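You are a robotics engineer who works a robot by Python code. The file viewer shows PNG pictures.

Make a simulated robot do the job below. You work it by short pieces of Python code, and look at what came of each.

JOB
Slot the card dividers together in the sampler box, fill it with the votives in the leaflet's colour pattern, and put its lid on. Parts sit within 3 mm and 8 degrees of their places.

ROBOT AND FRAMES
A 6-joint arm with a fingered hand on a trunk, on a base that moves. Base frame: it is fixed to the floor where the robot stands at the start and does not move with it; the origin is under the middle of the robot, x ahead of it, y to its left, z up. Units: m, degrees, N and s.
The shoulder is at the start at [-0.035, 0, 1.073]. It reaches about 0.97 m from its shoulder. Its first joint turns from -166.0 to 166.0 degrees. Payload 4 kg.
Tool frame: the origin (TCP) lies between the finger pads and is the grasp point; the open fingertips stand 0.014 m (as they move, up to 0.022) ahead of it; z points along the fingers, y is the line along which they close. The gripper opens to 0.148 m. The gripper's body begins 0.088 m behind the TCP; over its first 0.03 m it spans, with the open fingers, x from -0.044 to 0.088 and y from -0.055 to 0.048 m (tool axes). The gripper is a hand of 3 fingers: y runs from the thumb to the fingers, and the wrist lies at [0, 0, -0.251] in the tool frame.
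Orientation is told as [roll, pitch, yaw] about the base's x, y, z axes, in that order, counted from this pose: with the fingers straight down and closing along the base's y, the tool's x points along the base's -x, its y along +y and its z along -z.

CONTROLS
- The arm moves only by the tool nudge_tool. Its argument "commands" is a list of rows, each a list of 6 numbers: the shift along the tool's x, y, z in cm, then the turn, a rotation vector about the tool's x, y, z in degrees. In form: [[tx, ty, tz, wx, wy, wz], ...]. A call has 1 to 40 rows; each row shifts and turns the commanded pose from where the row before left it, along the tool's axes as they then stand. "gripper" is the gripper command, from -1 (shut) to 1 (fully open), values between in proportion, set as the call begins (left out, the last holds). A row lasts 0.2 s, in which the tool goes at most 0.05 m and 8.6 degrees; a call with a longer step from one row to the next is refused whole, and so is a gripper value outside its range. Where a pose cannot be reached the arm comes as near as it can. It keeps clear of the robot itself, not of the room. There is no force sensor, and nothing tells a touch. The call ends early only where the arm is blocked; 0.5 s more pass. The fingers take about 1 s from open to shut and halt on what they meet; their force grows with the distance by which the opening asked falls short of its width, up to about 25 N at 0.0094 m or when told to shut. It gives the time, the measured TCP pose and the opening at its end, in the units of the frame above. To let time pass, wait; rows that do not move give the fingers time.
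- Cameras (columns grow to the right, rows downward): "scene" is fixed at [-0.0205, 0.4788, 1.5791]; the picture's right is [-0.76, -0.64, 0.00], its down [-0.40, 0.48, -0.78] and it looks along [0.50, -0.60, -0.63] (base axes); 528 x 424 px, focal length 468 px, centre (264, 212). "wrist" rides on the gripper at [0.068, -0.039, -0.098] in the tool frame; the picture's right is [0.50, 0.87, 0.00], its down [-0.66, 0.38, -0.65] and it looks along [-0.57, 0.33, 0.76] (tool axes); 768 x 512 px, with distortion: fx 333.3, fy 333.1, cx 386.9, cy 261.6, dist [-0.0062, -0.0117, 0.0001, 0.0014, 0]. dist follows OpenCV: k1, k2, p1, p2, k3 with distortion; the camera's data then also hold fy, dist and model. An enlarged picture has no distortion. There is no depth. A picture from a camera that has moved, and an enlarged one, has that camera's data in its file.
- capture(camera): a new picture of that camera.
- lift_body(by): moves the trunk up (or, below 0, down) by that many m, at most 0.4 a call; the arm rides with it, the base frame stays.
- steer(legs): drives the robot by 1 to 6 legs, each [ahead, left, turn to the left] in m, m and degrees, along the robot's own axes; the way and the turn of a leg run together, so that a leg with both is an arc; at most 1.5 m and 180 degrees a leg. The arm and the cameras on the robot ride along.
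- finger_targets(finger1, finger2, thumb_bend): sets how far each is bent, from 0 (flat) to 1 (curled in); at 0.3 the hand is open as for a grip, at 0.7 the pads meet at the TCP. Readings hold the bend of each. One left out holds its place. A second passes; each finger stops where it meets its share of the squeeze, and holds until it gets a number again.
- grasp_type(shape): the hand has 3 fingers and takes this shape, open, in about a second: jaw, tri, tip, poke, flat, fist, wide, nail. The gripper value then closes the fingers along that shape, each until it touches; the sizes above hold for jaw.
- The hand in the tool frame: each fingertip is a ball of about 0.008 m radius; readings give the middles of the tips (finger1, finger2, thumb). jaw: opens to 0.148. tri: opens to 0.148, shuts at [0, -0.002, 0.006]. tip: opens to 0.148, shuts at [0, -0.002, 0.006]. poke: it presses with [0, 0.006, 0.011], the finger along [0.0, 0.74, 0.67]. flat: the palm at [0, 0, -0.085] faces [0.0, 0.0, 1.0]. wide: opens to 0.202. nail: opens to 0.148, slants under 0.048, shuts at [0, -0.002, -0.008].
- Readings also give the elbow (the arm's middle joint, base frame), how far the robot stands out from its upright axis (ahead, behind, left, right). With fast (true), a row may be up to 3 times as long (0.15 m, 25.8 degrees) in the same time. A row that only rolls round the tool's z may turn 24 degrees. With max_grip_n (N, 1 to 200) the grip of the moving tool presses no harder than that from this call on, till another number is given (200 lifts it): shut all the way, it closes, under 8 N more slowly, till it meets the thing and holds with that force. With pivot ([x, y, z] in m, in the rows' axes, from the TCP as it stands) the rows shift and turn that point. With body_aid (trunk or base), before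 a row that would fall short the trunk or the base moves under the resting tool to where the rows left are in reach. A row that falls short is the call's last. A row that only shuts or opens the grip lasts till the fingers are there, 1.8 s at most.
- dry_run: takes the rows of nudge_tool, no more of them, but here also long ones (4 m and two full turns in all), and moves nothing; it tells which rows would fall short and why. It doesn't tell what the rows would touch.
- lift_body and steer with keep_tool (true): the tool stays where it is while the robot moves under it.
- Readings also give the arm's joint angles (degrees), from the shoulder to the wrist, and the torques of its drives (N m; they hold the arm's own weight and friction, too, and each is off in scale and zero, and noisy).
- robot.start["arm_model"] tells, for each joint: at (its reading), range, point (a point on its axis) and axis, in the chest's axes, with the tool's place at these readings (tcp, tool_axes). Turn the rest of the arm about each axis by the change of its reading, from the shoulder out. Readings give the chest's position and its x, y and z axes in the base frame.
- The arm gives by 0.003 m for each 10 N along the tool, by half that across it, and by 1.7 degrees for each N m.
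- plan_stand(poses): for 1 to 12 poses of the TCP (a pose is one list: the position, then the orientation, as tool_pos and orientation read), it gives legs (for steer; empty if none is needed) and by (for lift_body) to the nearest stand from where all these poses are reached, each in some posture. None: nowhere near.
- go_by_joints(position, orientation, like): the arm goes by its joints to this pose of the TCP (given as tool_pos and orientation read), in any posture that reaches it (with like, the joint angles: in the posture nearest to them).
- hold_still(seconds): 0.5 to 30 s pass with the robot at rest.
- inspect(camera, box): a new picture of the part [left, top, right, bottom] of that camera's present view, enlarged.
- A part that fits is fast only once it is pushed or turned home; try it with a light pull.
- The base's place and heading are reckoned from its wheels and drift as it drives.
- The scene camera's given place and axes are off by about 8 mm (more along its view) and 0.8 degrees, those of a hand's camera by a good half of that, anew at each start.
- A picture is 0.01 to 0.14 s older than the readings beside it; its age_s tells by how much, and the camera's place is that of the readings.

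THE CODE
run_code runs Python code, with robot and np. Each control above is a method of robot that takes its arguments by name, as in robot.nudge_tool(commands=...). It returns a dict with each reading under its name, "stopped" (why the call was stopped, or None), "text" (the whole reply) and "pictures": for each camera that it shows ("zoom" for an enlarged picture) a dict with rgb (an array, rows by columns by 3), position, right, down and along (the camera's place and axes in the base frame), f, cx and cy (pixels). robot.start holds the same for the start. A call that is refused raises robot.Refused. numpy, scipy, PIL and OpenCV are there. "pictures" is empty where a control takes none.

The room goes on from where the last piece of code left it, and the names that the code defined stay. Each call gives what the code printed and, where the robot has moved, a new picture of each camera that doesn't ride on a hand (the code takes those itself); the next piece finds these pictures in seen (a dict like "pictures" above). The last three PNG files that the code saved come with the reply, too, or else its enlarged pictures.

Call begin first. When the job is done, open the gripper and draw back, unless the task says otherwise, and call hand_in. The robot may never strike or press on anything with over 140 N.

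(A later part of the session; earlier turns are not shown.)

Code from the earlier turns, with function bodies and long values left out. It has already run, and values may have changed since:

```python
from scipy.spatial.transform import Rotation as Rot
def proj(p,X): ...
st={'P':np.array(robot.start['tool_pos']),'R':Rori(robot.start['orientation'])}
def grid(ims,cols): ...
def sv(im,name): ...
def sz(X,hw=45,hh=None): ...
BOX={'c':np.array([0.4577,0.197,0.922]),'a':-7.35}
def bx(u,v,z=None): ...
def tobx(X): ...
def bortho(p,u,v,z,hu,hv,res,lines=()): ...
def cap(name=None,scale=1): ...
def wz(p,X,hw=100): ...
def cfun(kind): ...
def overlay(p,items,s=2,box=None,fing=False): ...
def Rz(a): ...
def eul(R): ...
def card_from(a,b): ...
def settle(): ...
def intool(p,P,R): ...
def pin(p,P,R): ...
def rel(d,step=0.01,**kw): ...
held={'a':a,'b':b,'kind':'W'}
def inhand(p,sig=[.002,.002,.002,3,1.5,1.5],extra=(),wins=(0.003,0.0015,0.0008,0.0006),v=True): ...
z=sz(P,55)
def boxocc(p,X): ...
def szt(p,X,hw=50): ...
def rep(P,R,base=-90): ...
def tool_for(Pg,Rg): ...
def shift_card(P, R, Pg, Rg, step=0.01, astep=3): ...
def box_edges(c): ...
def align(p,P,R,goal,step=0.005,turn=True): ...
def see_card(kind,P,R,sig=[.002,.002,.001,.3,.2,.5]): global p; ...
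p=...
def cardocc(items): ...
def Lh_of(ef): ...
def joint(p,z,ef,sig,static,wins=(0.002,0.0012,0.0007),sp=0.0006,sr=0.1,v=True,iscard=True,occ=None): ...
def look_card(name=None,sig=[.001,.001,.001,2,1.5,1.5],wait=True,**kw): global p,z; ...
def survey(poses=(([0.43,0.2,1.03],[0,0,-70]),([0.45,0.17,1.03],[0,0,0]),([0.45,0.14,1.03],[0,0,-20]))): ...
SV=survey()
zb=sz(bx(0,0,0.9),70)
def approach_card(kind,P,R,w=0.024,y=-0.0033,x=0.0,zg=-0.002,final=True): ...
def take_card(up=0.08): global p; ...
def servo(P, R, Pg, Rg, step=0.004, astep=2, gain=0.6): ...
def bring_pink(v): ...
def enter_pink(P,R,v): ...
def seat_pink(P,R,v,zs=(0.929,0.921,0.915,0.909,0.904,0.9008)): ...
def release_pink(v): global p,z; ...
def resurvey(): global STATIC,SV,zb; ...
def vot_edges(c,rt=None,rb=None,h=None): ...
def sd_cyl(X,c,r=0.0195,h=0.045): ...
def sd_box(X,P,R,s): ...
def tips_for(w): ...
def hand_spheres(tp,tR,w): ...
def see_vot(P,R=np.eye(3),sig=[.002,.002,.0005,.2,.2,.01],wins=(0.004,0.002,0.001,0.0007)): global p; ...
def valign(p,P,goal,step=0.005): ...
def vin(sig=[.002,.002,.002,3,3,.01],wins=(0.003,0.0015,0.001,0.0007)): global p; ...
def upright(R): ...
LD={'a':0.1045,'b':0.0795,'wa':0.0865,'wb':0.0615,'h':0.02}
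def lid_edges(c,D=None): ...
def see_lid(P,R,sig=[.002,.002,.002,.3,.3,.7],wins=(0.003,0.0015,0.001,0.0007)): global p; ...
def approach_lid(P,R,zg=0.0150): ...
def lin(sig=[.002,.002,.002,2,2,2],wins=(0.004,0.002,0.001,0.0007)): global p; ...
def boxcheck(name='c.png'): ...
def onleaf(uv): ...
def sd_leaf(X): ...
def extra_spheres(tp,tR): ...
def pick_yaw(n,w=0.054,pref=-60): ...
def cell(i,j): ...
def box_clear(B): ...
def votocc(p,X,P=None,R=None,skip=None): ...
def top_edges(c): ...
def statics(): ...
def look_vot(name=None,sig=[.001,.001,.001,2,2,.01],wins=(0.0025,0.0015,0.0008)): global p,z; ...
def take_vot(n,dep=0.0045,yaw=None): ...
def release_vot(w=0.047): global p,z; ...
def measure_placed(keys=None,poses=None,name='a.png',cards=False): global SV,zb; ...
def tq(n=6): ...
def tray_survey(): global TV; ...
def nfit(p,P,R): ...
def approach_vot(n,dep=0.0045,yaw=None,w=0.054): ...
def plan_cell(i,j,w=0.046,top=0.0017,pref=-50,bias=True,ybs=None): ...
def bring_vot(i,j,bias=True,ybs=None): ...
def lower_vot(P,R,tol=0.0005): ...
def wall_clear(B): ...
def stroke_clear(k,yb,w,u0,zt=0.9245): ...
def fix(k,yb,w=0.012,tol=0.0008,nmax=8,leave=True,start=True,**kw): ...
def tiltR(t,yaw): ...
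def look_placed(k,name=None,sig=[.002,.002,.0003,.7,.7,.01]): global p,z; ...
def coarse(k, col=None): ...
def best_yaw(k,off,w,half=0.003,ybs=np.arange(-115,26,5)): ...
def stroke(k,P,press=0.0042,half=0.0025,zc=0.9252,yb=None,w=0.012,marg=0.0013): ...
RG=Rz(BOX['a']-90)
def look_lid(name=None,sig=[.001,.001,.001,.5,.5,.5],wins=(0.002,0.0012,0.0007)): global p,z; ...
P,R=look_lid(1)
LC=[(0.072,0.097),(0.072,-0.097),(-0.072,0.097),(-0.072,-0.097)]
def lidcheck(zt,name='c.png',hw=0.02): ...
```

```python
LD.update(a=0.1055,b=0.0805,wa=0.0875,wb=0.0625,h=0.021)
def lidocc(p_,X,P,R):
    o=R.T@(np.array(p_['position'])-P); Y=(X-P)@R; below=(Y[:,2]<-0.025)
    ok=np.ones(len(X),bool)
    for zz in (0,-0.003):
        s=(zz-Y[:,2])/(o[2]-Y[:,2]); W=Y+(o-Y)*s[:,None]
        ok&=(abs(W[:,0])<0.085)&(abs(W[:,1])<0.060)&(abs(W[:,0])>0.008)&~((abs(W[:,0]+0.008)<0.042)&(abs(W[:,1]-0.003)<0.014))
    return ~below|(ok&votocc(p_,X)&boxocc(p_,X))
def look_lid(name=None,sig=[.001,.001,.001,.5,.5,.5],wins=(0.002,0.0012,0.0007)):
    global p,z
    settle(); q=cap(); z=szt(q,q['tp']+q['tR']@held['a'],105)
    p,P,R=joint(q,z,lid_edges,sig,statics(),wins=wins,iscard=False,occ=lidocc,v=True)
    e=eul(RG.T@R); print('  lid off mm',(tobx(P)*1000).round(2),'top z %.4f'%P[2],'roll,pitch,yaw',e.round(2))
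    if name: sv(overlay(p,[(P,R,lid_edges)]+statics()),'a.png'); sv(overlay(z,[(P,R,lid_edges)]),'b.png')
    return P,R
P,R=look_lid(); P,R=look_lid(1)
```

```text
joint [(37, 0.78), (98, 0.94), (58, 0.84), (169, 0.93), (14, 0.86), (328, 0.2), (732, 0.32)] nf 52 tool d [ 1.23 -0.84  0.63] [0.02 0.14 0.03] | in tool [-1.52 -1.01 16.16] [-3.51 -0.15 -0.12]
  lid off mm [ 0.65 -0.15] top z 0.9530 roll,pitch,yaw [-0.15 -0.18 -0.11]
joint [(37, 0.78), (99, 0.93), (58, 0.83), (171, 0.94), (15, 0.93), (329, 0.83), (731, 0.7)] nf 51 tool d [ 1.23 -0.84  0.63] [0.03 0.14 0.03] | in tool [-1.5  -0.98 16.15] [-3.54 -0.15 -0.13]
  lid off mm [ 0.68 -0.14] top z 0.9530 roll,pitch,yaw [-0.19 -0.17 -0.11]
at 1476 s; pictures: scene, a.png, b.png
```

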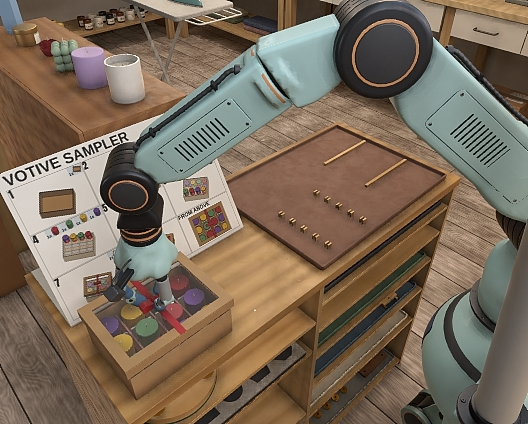

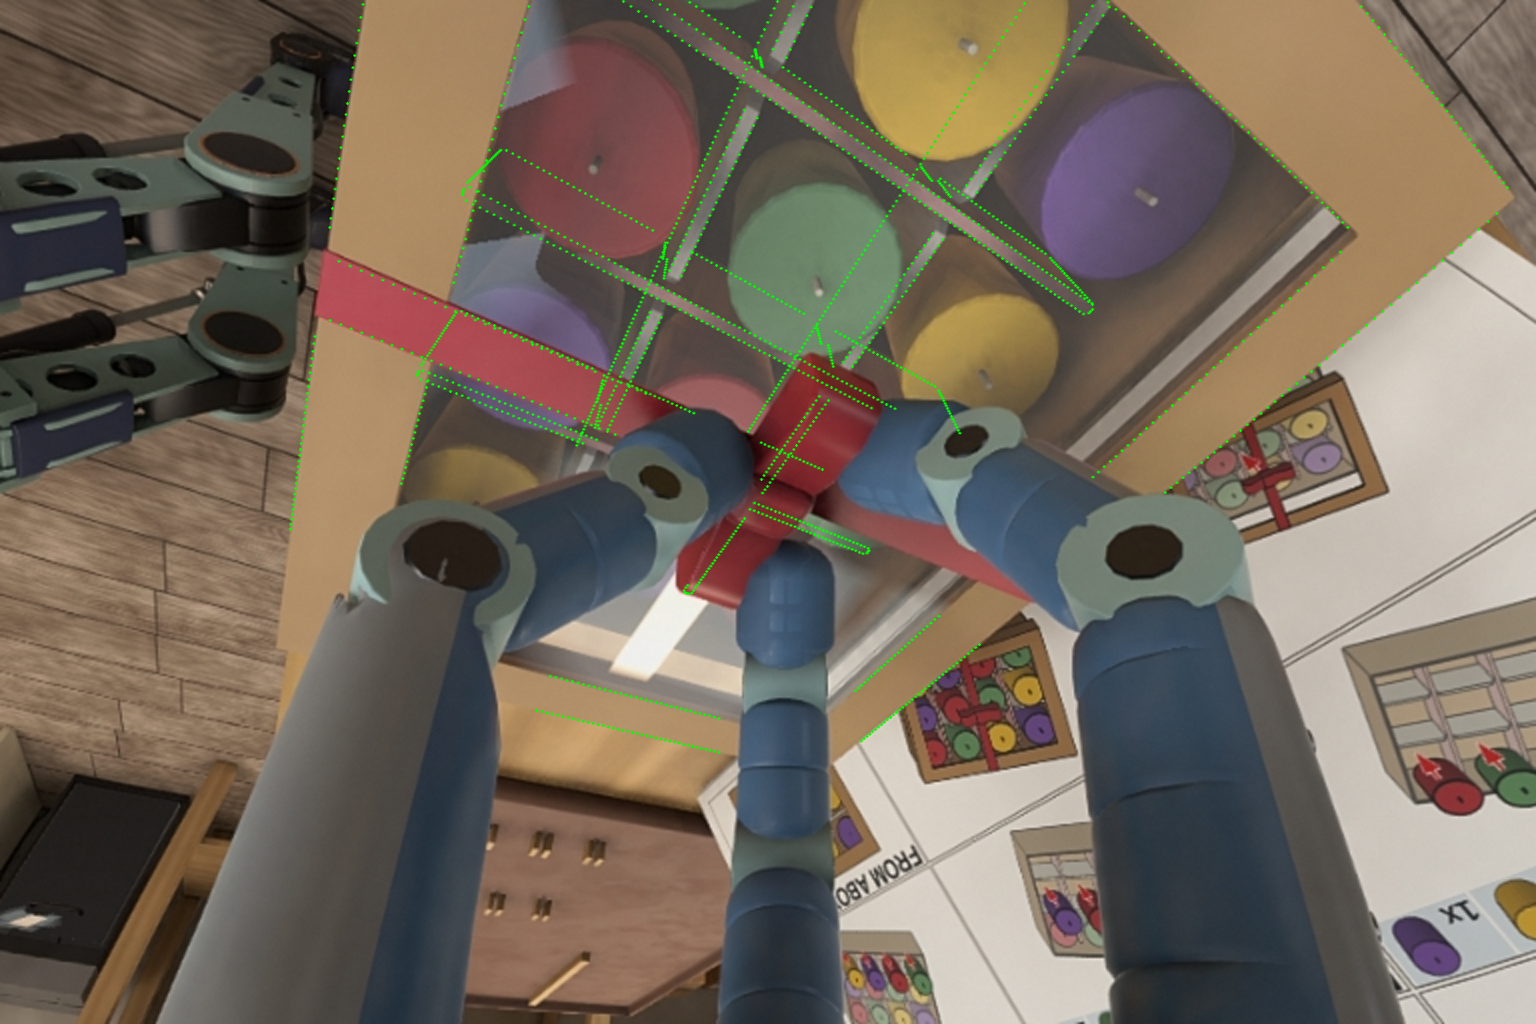

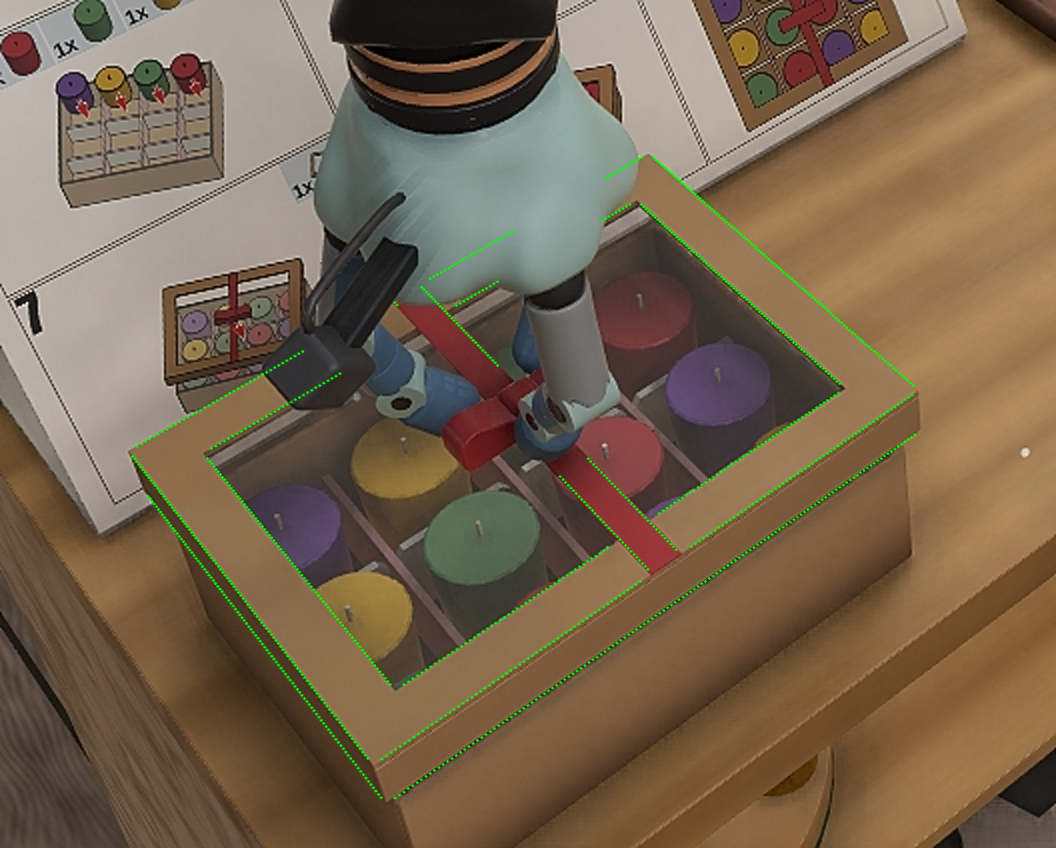

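```python
AIM=(0.0002,0.0)
def lid_servo(P,R,zt,gain=0.6,step=0.002):
    d=bx(*AIM,zt)-P; d[:2]*=np.where(abs(d[:2])<0.0015,gain,1); rv=Rot.from_matrix(RG@R.T).as_rotvec(degrees=True); rv*=np.where(abs(rv)<0.7,gain,1)
    shift_card(P,R,P+d,Rot.from_rotvec(rv,degrees=True).as_matrix()@R,step=step,astep=1); return look_lid()
P,R=lid_servo(P,R,0.9455)
for k in range(4):
    e=eul(RG.T@R)
    if np.abs(tobx(P)-AIM).max()<0.00035 and abs(e[2])<0.18 and np.abs(e[:2]).max()<0.4: break
    P,R=lid_servo(P,R,0.9452,gain=0.5)
Zc=lidcheck(P[2]); print(tq(3))
```

```text
joint [(34, 0.88), (93, 0.95), (50, 0.82), (163, 0.92), (6, 0.5), (320, 0.85), (641, 0.78)] nf 50 tool d [0.29 0.63 0.71] [0.02 0.14 0.06] | in tool [-1.46 -1.03 16.19] [-3.46 -0.17 -0.14]
  lid off mm [ 0.6  -0.04] top z 0.9449 roll,pitch,yaw [-0.12 -0.2  -0.12]
joint [(34, 0.85), (93, 0.95), (51, 0.8), (165, 0.95), (6, 0.5), (319, 0.87), (639, 0.77)] nf 57 tool d [0.3  0.63 0.78] [0.03 0.15 0.06] | in tool [-1.47 -1.03 16.19] [-3.47 -0.16 -0.14]
  lid off mm [ 0.61 -0.05] top z 0.9450 roll,pitch,yaw [-0.13 -0.18 -0.12]
joint [(34, 0.82), (94, 0.95), (52, 0.79), (164, 0.95), (6, 0.67), (321, 0.83), (634, 0.79)] nf 52 tool d [0.31 0.67 0.78] [0.03 0.15 0.06] | in tool [-1.46 -1.04 16.21] [-3.45 -0.17 -0.14]
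  lid off mm [ 0.61 -0.04] top z 0.9450 roll,pitch,yaw [-0.12 -0.19 -0.13]
joint [(34, 0.91), (97, 0.94), (51, 0.78), (165, 0.93), (5, 0.4), (321, 0.84), (681, 0.74)] nf 58 tool d [0.94 0.49 0.65] [0.09 0.1  0.07] | in tool [-1.45 -1.03 16.24] [-3.43 -0.18 -0.16]
  lid off mm [-0.1  0.7] top z 0.9458 roll,pitch,yaw [-0.11 -0.2  -0.13]
joint [(33, 0.82), (92, 0.92), (52, 0.79), (166, 0.95), (4, 0.75), (321, 0.88), (661, 0.75)] nf 58 tool d [0.56 0.11 0.45] [-0.01  0.18 -0.  ] | in tool [-1.47 -1.02 16.19] [-3.48 -0.16 -0.15]
  lid off mm [ 0.14 -0.55] top z 0.9447 roll,pitch,yaw [ 0.2   0.19 -0.13]
[ -1.57 -16.38  -0.05  -6.18   0.09  -0.1   -0.04]
at 1483 s; pictures: scene, c.png
```

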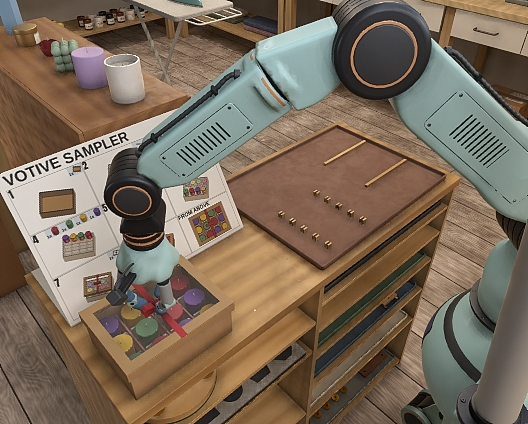

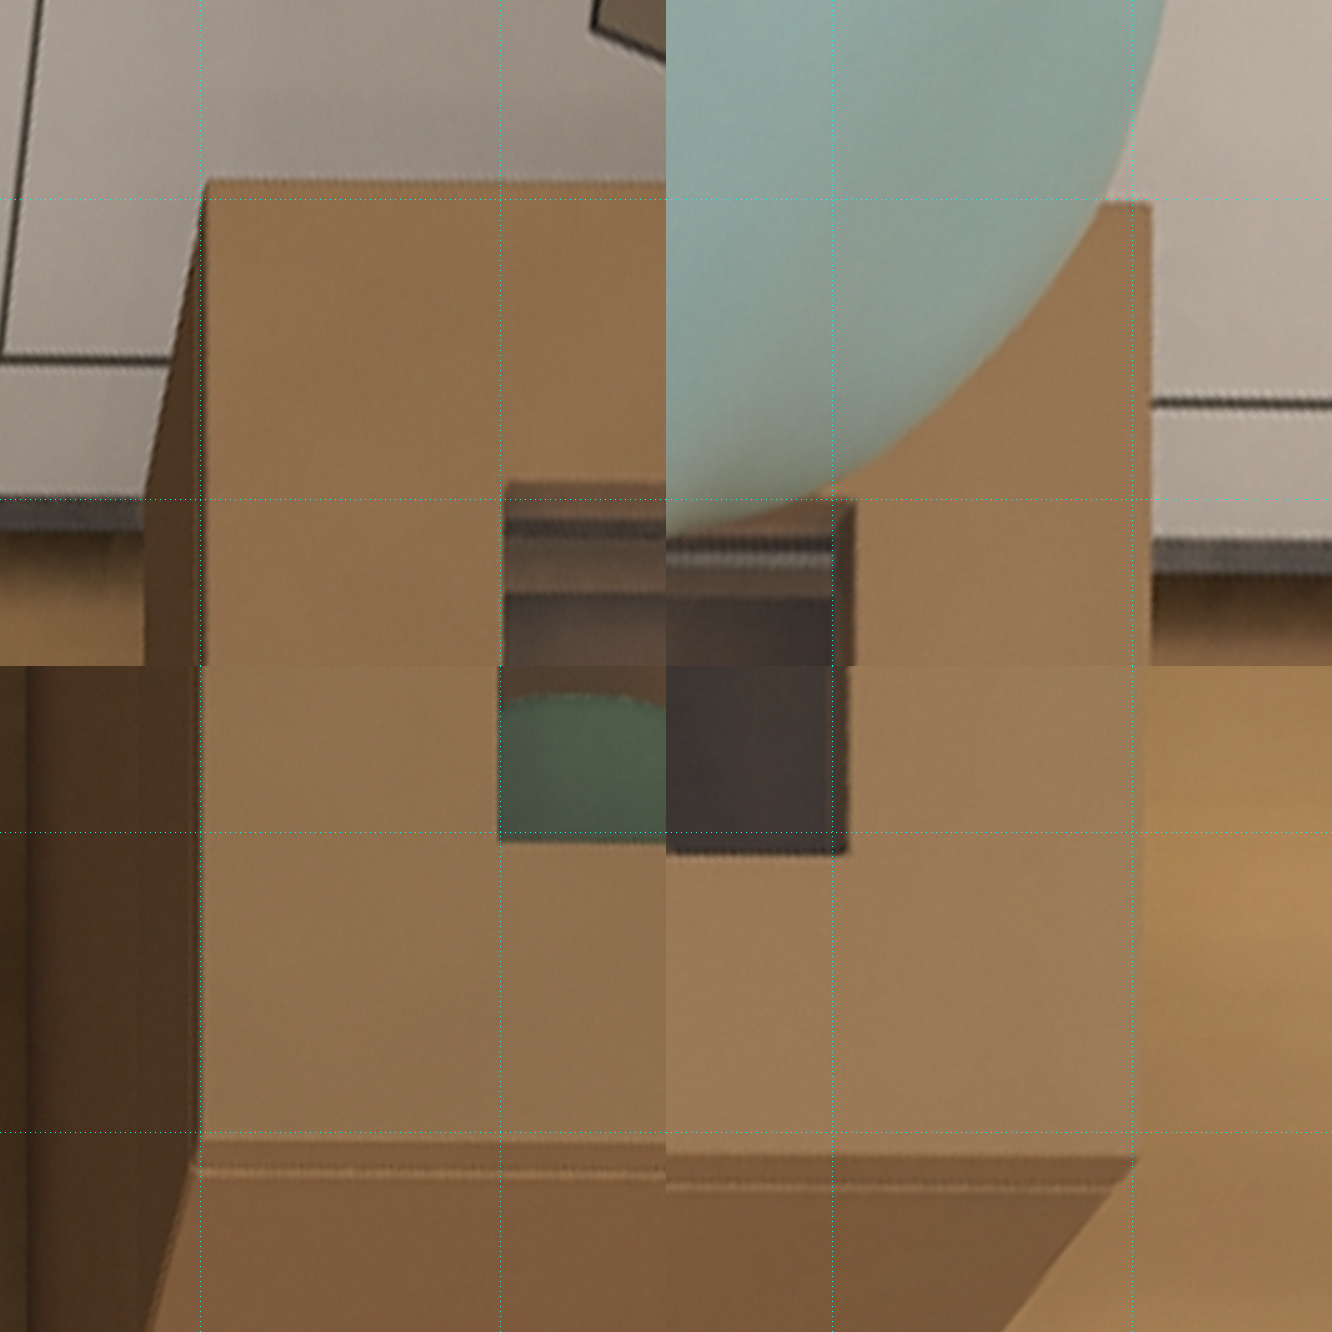

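```python
def good(P,R):
    e=eul(RG.T@R); o=np.abs(tobx(P)-AIM); y=abs(np.radians(e[2])); return max(o[0]+y*0.1,o[1]+y*0.075)
for k in range(6):
    print('worst corner mm %.2f'%(good(P,R)*1000))
    if good(P,R)<0.0006: break
    P,R=lid_servo(P,R,0.9448,gain=0.45)
t0=tq(3); a0=held['a'].copy(); b0=held['b'].copy()
if good(P,R)<0.0006:
    for dz in (0.002,0.002):
        rel([0,0,-dz],step=0.001); P,R=look_lid(); print('   dtau',(tq(3)-t0).round(2))
    Zc=lidcheck(P[2])
```

```text
worst corner mm 0.72
joint [(33, 0.85), (92, 0.93), (52, 0.79), (169, 0.94), (2, 0.5), (318, 0.86), (645, 0.77)] nf 60 tool d [-0.34 -0.49 -0.31] [-0.04  0.19 -0.05] | in tool [-1.46 -1.02 16.2 ] [-3.46 -0.17 -0.14]
  lid off mm [0.21 0.36] top z 0.9451 roll,pitch,yaw [ 0.22  0.18 -0.12]
worst corner mm 0.52
joint [(34, 0.85), (95, 0.96), (52, 0.77), (167, 0.97), (3, 0.33), (321, 0.85), (655, 0.75)] nf 60 tool d [0.57 0.15 0.64] [-0.02  0.11  0.03] | in tool [-1.43 -1.   16.21] [-3.51 -0.18 -0.21]
  lid off mm [0.22 0.39] top z 0.9426 roll,pitch,yaw [0.17 0.16 0.32]
   dtau [ 0.01 -0.06  0.06  0.01  0.01 -0.01  0.01]
joint [(38, 0.74), (90, 0.96), (52, 0.83), (166, 0.95), (3, 0.0), (322, 0.86), (652, 0.73)] nf 65 tool d [ 0.39 -0.35  0.5 ] [0.02 0.15 0.05] | in tool [-1.47 -0.99 16.2 ] [-3.48 -0.16 -0.19]
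  lid off mm [0.22 0.38] top z 0.9415 roll,pitch,yaw [0.18 0.17 0.32]
   dtau [ 0.04 -0.05  0.06 -0.02  0.01  0.    0.  ]
at 1491 s; pictures: scene, c.png
```

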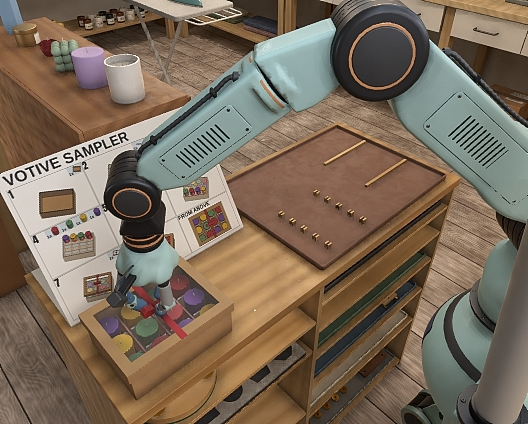

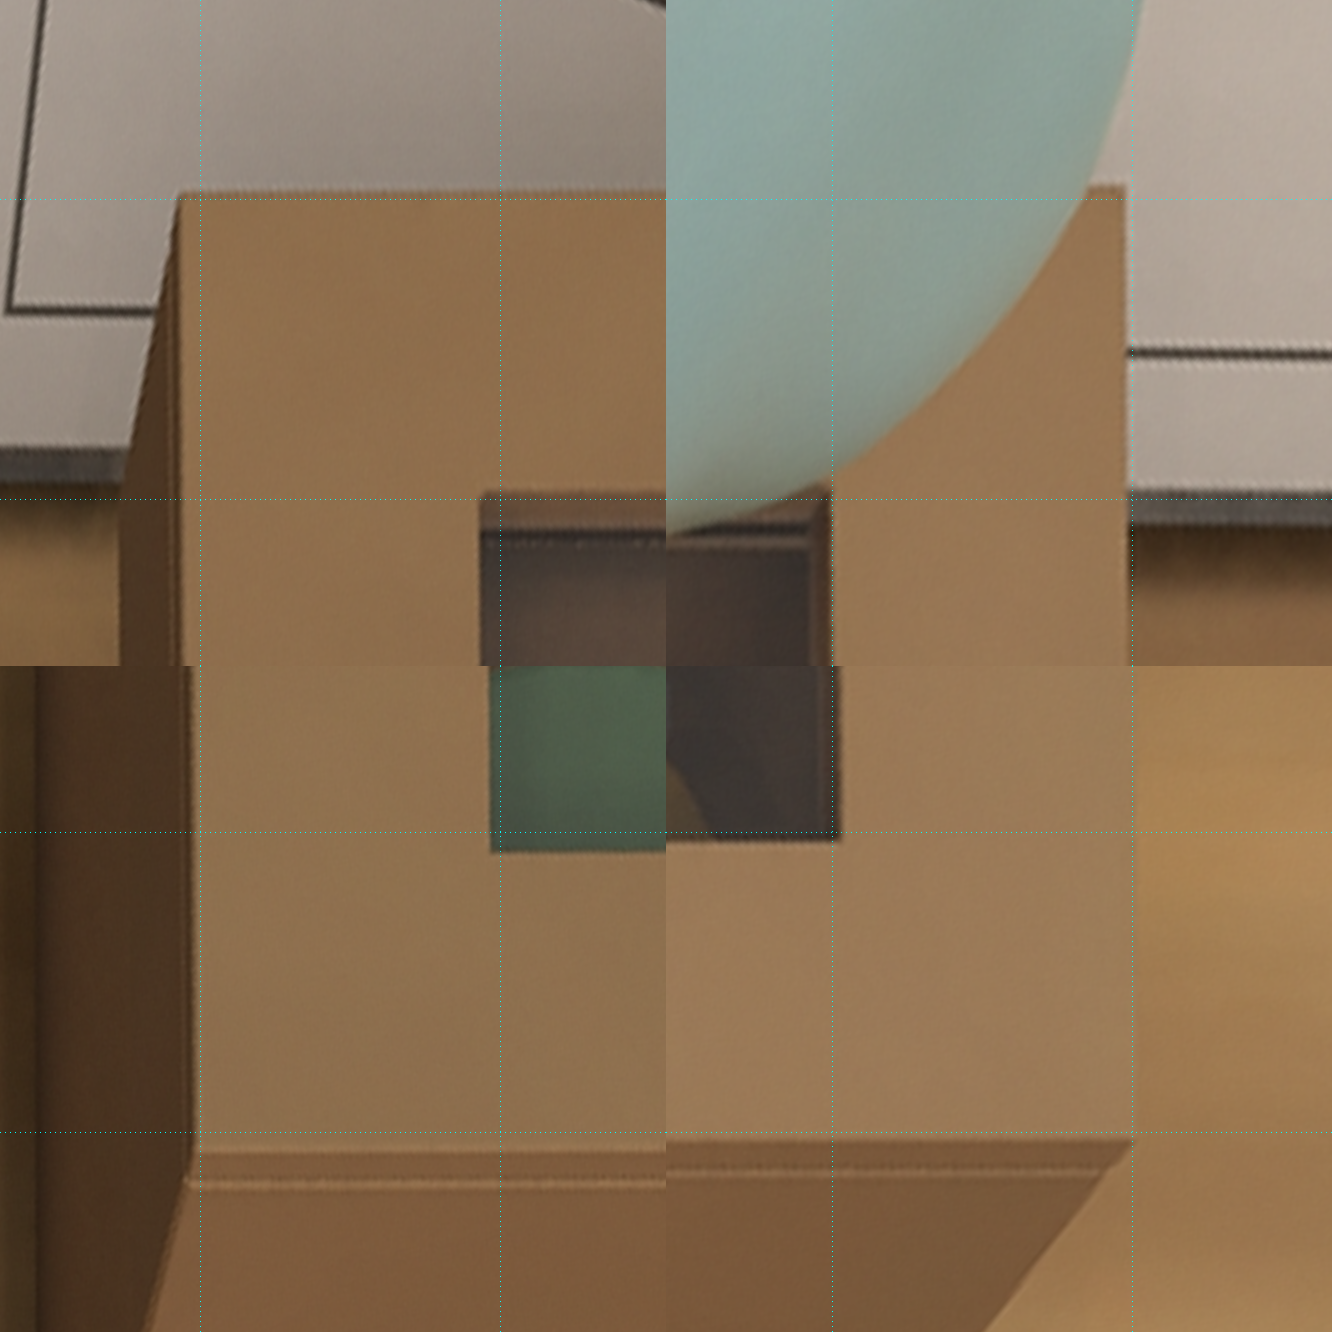

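```python
for dz in (0.003,0.004,0.004,0.003,0.002):
    rel([0,0,-dz],step=0.001); P,R=look_lid(); d=tq(3)-t0; print('   dtau',d.round(2))
    if d[1]>2.0 or np.abs(eul(RG.T@R)[:2]).max()>1.2: print('halt'); break
P,R=look_lid(1)
```

```text
joint [(41, 0.68), (88, 0.94), (49, 0.8), (169, 0.93), (3, 0.33), (321, 0.75), (649, 0.76)] nf 65 tool d [ 0.44 -0.04  0.6 ] [0.05 0.13 0.08] | in tool [-1.4  -1.05 16.09] [-3.48 -0.18 -0.21]
  lid off mm [0.16 0.58] top z 0.9382 roll,pitch,yaw [0.21 0.18 0.33]
   dtau [ 0.02 -0.07  0.    0.05  0.02  0.    0.  ]
joint [(31, 0.84), (84, 0.95), (46, 0.85), (167, 0.94), (2, 1.0), (311, 0.77), (684, 0.72)] nf 57 tool d [-0.14  0.26  0.11] [0.05 0.09 0.05] | in tool [-1.37 -1.05 16.02] [-3.48 -0.18 -0.18]
  lid off mm [-0.3   0.23] top z 0.9344 roll,pitch,yaw [0.22 0.17 0.34]
   dtau [ 0.03 -0.12  0.01  0.05  0.01  0.01  0.01]
joint [(32, 0.78), (77, 0.95), (46, 0.8), (170, 0.95), (319, 0.74), (730, 0.68)] nf 58 tool d [-0.05  0.32  1.13] [-0.02  0.11  0.04] | in tool [-1.33 -1.05 16.01] [-3.48 -0.16 -0.17]
  lid off mm [-0.18  0.43] top z 0.9304 roll,pitch,yaw [0.21 0.16 0.34]
   dtau [ 0.01 -0.14  0.1   0.04  0.    0.    0.  ]
joint [(31, 0.87), (78, 0.95), (46, 0.8), (168, 0.95), (311, 0.75), (742, 0.67)] nf 59 tool d [ 0.09 -0.04  0.46] [-0.    0.17  0.02] | in tool [-1.32 -1.02 16.04] [-3.4  -0.17 -0.16]
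  lid off mm [-0.59  0.04] top z 0.9275 roll,pitch,yaw [0.29 0.18 0.34]
   dtau [-0.02 -0.03  0.01  0.05  0.01  0.    0.  ]
joint [(34, 0.82), (77, 0.95), (45, 0.84), (168, 0.96), (317, 0.54), (744, 0.47)] nf 57 tool d [0.34 0.46 0.42] [-0.03  0.14 -0.02] | in tool [-1.3  -1.09 15.67] [-3.86 -0.28 -0.24]
  lid off mm [-1.04  0.41] top z 0.9267 roll,pitch,yaw [-0.17  0.09  0.23]
   dtau [0.14 1.21 0.02 1.01 0.02 0.13 0.  ]
joint [(33, 0.85), (76, 0.96), (46, 0.83), (166, 0.96), (321, 0.74), (741, 0.65)] nf 62 tool d [0.34 0.45 0.44] [-0.04  0.15 -0.03] | in tool [-1.31 -1.09 15.65] [-3.88 -0.27 -0.25]
  lid off mm [-1.05  0.4 ] top z 0.9267 roll,pitch,yaw [-0.2   0.09  0.21]
at 1506 s; pictures: scene, a.png, b.png
```

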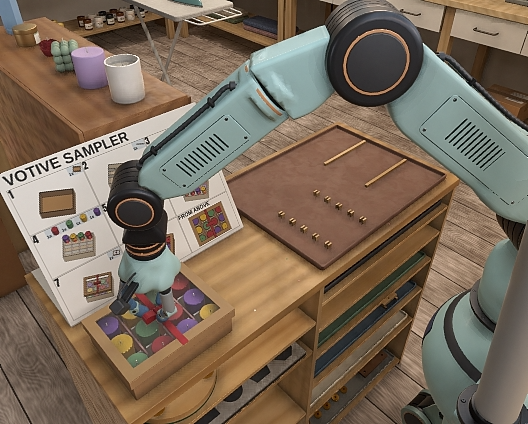

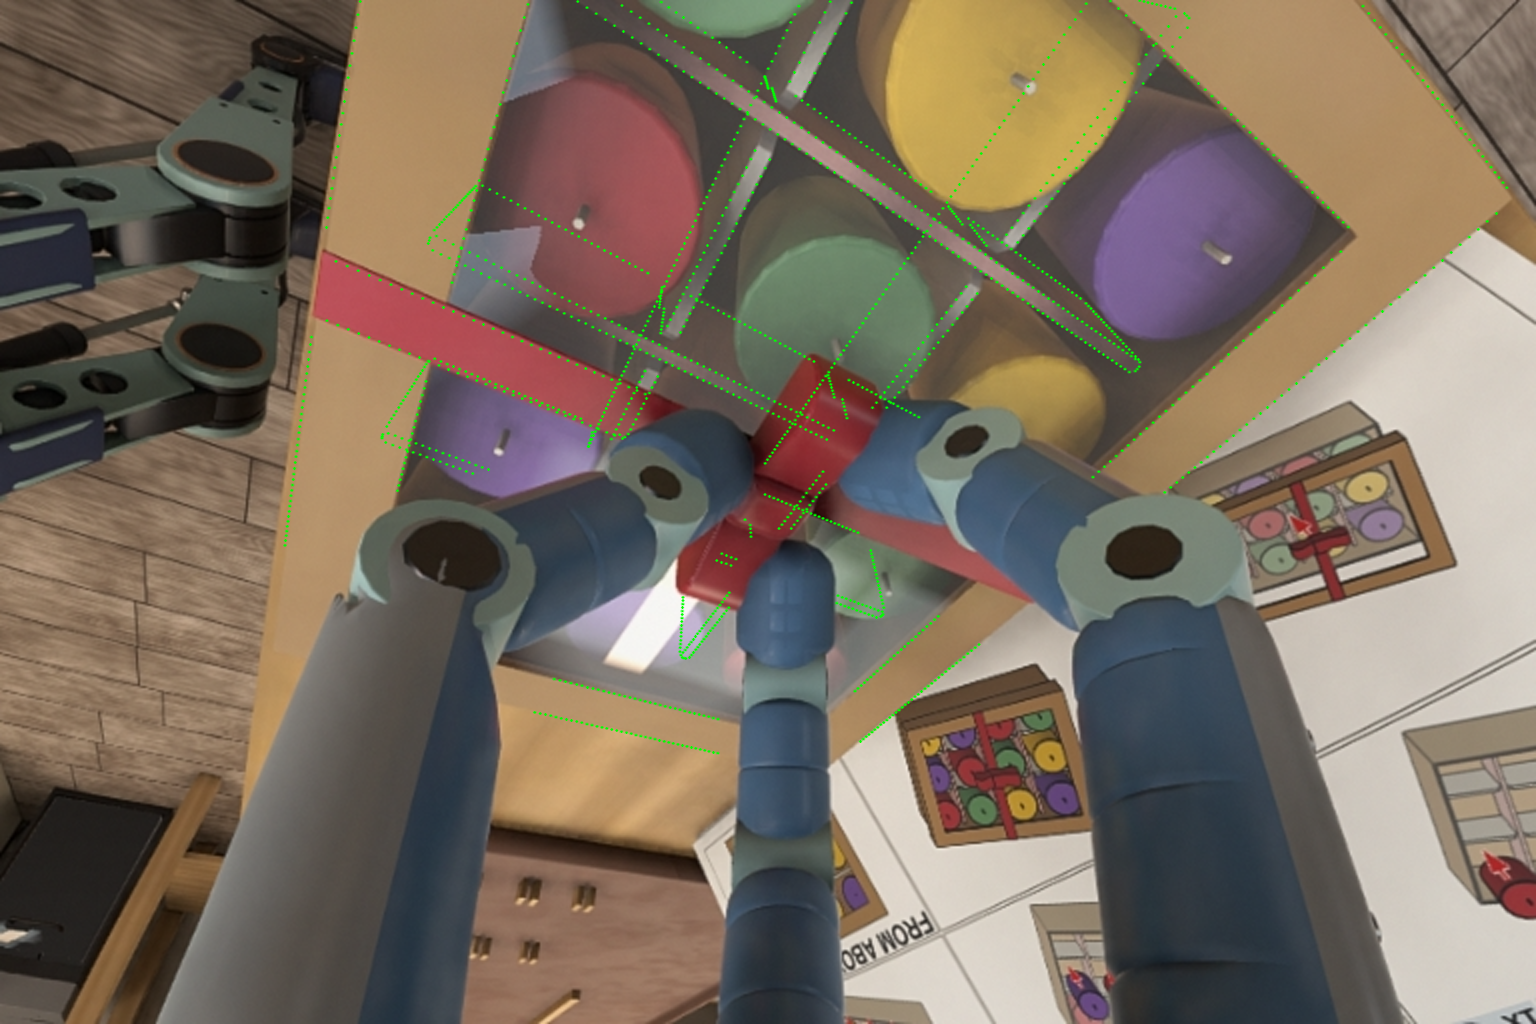

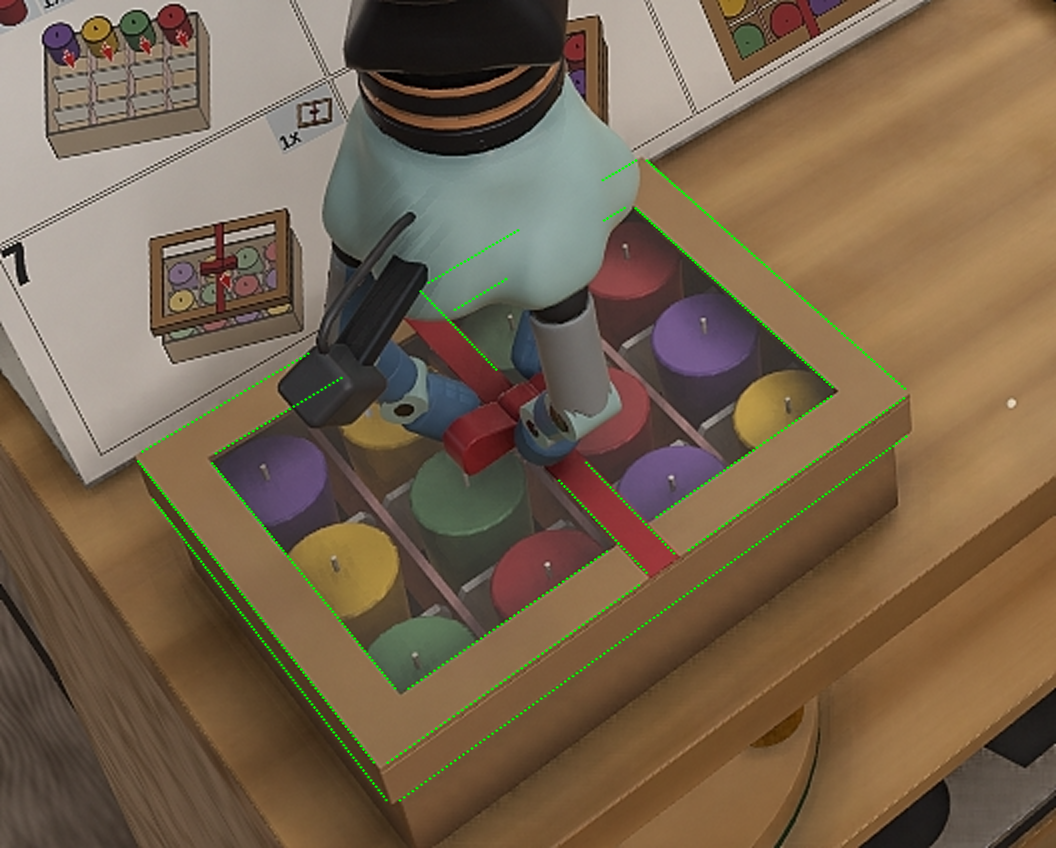

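```python
LN=[(k,s*v) for k,vs in (('u',(0.0735,0.0765)),('v',(0.0985,0.1015))) for v in vs for s in(-1,1)]
spots=[(0.075,0.03),(-0.075,0.03),(0.0,0.1),(0.0,-0.1),(0.075,0.1),(0.075,-0.1)]
ims=[]
for q in SV+[zb]:
    print(np.round(tobx(np.array(q['position'])),3),round(q['position'][2],3))
    for c in spots: ims.append(bortho(q,*c,0.922,0.008,0.008,0.00007,LN))
sv(grid(ims,6),'a.png')
```

```text
[-0.08 -0.06] 1.107
[-0.107  0.013] 1.117
[-0.06   0.082] 1.107
[-0.508  0.221] 1.578
at 1506 s; pictures: a.png
```

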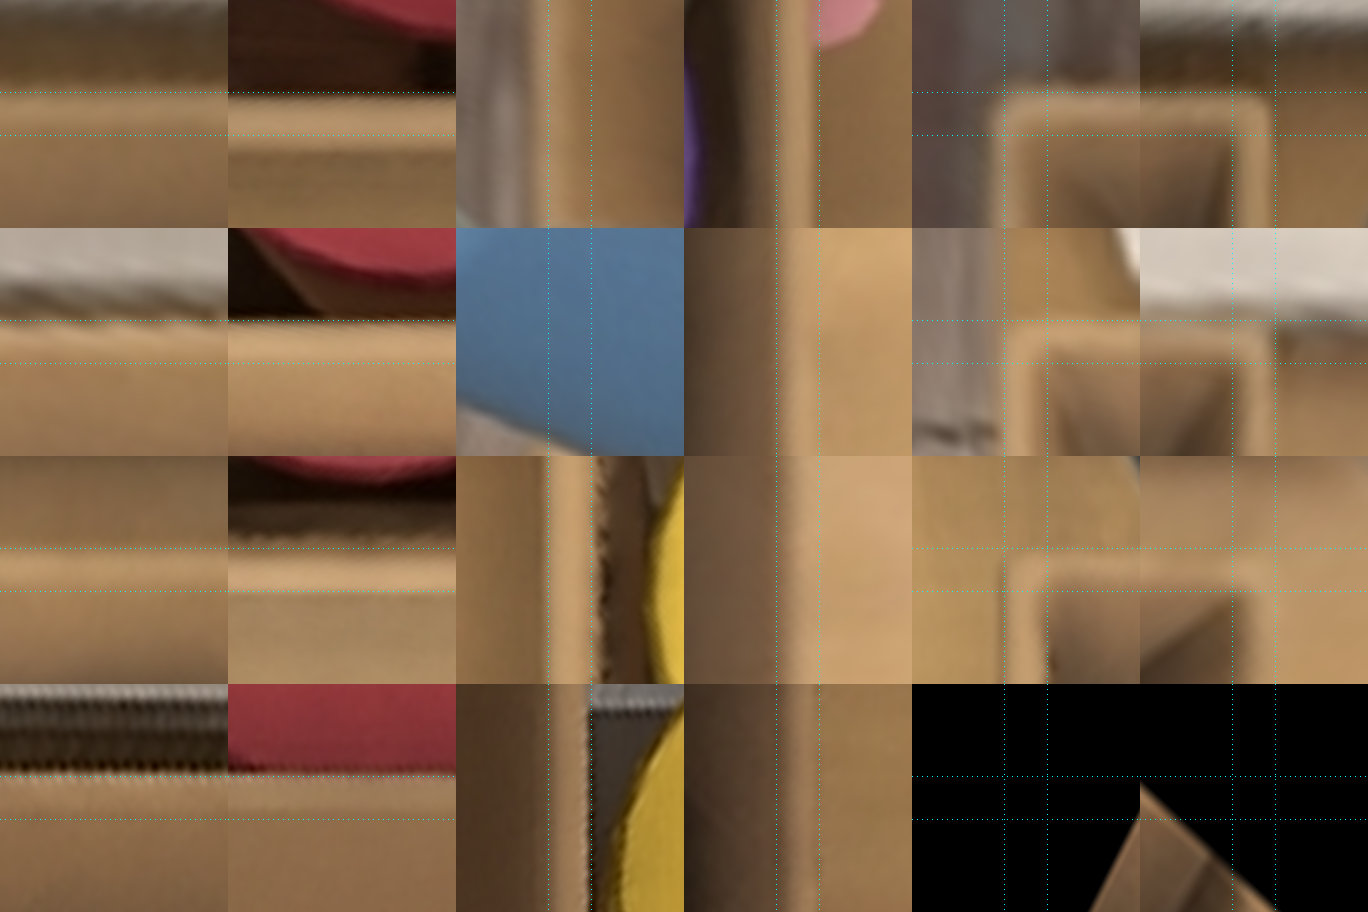

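```python
from scipy.ndimage import map_coordinates as mc
def prof(q,u0,u1,v,zz,hw=0.002,n=241):
    us=np.linspace(u0,u1,n); out=0
    for dv in np.linspace(-hw,hw,7):
        X=np.array([bx(u,v+dv,zz) for u in us]); uv=proj(q,X); out=out+np.stack([mc(q['rgb'][...,c].astype(float),[uv[:,1],uv[:,0]],order=1,mode='nearest') for c in range(3)],-1)
    return us,out/7
ims=[]
for q in SV:
    for k in [(2,2),(2,3)]:
        u,v=cell(*k)
        a=bortho(q,u,v,0.9118,0.032,0.026,0.00013,[('u',u-0.0195),('u',u+0.0195),('v',v-0.0195),('v',v+0.0195)])
        b=bortho(q,-0.075,v,0.9225,0.005,0.026,0.00013,[('u',-0.0735),('u',-0.0765)])
        ims.append(np.vstack([a,b]))
sv(grid([ims[i] for i in (0,2,4,1,3,5)],3),'a.png')
```

```text
at 1506 s; pictures: a.png
```

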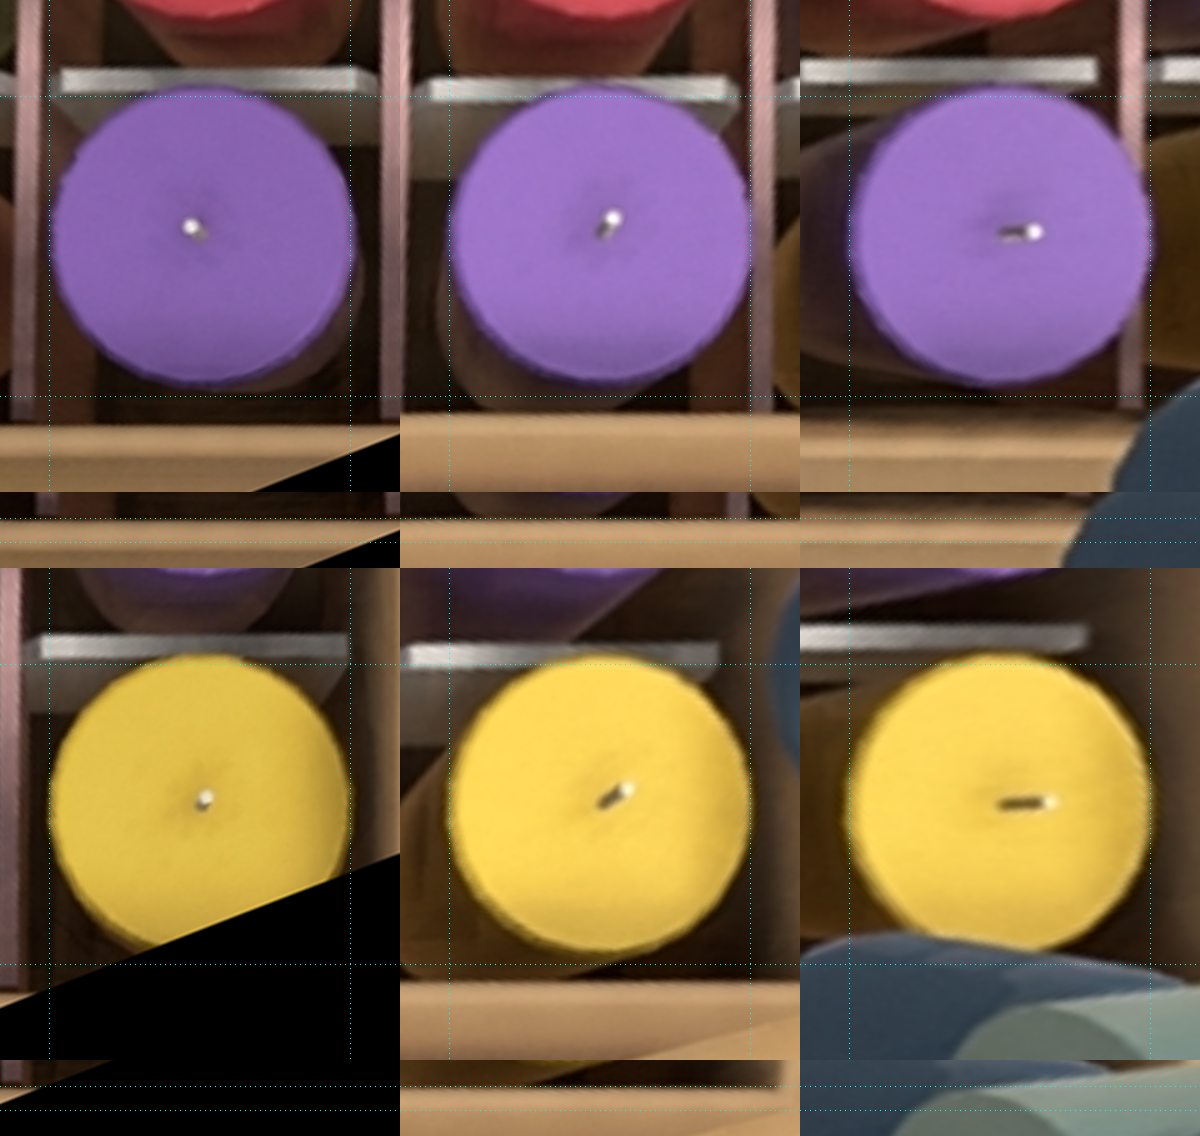

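```python
for dz in (0.002,0.003,0.003,0.003):
    rel(Rz(BOX['a'])@[dz*0.25,0.0,-dz],step=0.001); P,R=look_lid(); d=tq(3)-t0; print('   dtau',d.round(2),'force N %.1f'%(d[1]/0.59),'cmd z %.4f'%st['P'][2],'tcp z %.4f'%p['tp'][2])
    if d[1]/0.59>14: break
P,R=look_lid(1)
```

```text
joint [(33, 0.76), (75, 0.96), (45, 0.82), (168, 0.94), (317, 0.49), (743, 0.45)] nf 60 tool d [0.28 0.4  0.37] [-0.03  0.13 -0.01] | in tool [-1.41 -1.15 15.21] [-3.93 -0.3  -0.26]
  lid off mm [-1.    0.46] top z 0.9267 roll,pitch,yaw [-0.22  0.08  0.21]
   dtau [ 0.22  2.86  0.01  1.35  0.04 -0.39  0.  ] force N 4.8 cmd z 0.9449 tcp z 0.9420
joint [(32, 0.88), (76, 0.96), (45, 0.84), (166, 0.93), (311, 0.33), (746, 0.5)] nf 59 tool d [-0.35  0.85  0.13] [0.02 0.11 0.  ] | in tool [-1.29 -0.79 14.87] [-4.01 -0.49 -0.28]
  lid off mm [-0.4   0.59] top z 0.9262 roll,pitch,yaw [-0.24  0.05  0.21]
   dtau [0.5  4.9  0.07 3.02 0.06 0.07 0.01] force N 8.3 cmd z 0.9419 tcp z 0.9411
joint [(33, 0.82), (76, 0.97), (44, 0.86), (165, 0.96), (318, 0.61), (745, 0.62)] nf 55 tool d [ 0.36 -0.26  0.21] [ 0.03  0.08 -0.02] | in tool [-1.27 -1.1  14.49] [-3.96 -0.51 -0.29]
  lid off mm [-0.27  0.51] top z 0.9261 roll,pitch,yaw [-0.25  0.07  0.22]
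   dtau [0.7  7.08 0.02 4.45 0.08 0.13 0.01] force N 12.0 cmd z 0.9389 tcp z 0.9407
joint [(32, 0.84), (75, 0.96), (44, 0.82), (167, 0.93), (316, 0.41), (747, 0.57)] nf 48 tool d [ 0.22 -0.3   0.27] [-0.   0.1  0. ] | in tool [-1.24 -0.97 14.26] [-3.95 -0.55 -0.34]
  lid off mm [-0.04  0.6 ] top z 0.9260 roll,pitch,yaw [-0.29  0.07  0.21]
   dtau [ 1.29  9.58  0.07  5.66  0.   -0.06  0.01] force N 16.2 cmd z 0.9359 tcp z 0.9403
joint [(32, 0.91), (74, 0.99), (43, 0.84), (166, 0.93), (310, 0.72), (744, 0.66)] nf 56 tool d [ 0.24 -0.29  0.22] [-0.01  0.11  0.  ] | in tool [-1.23 -0.99 14.26] [-3.95 -0.54 -0.33]
  lid off mm [-0.04  0.61] top z 0.9260 roll,pitch,yaw [-0.3   0.07  0.21]
at 1519 s; pictures: scene, a.png, b.png
```

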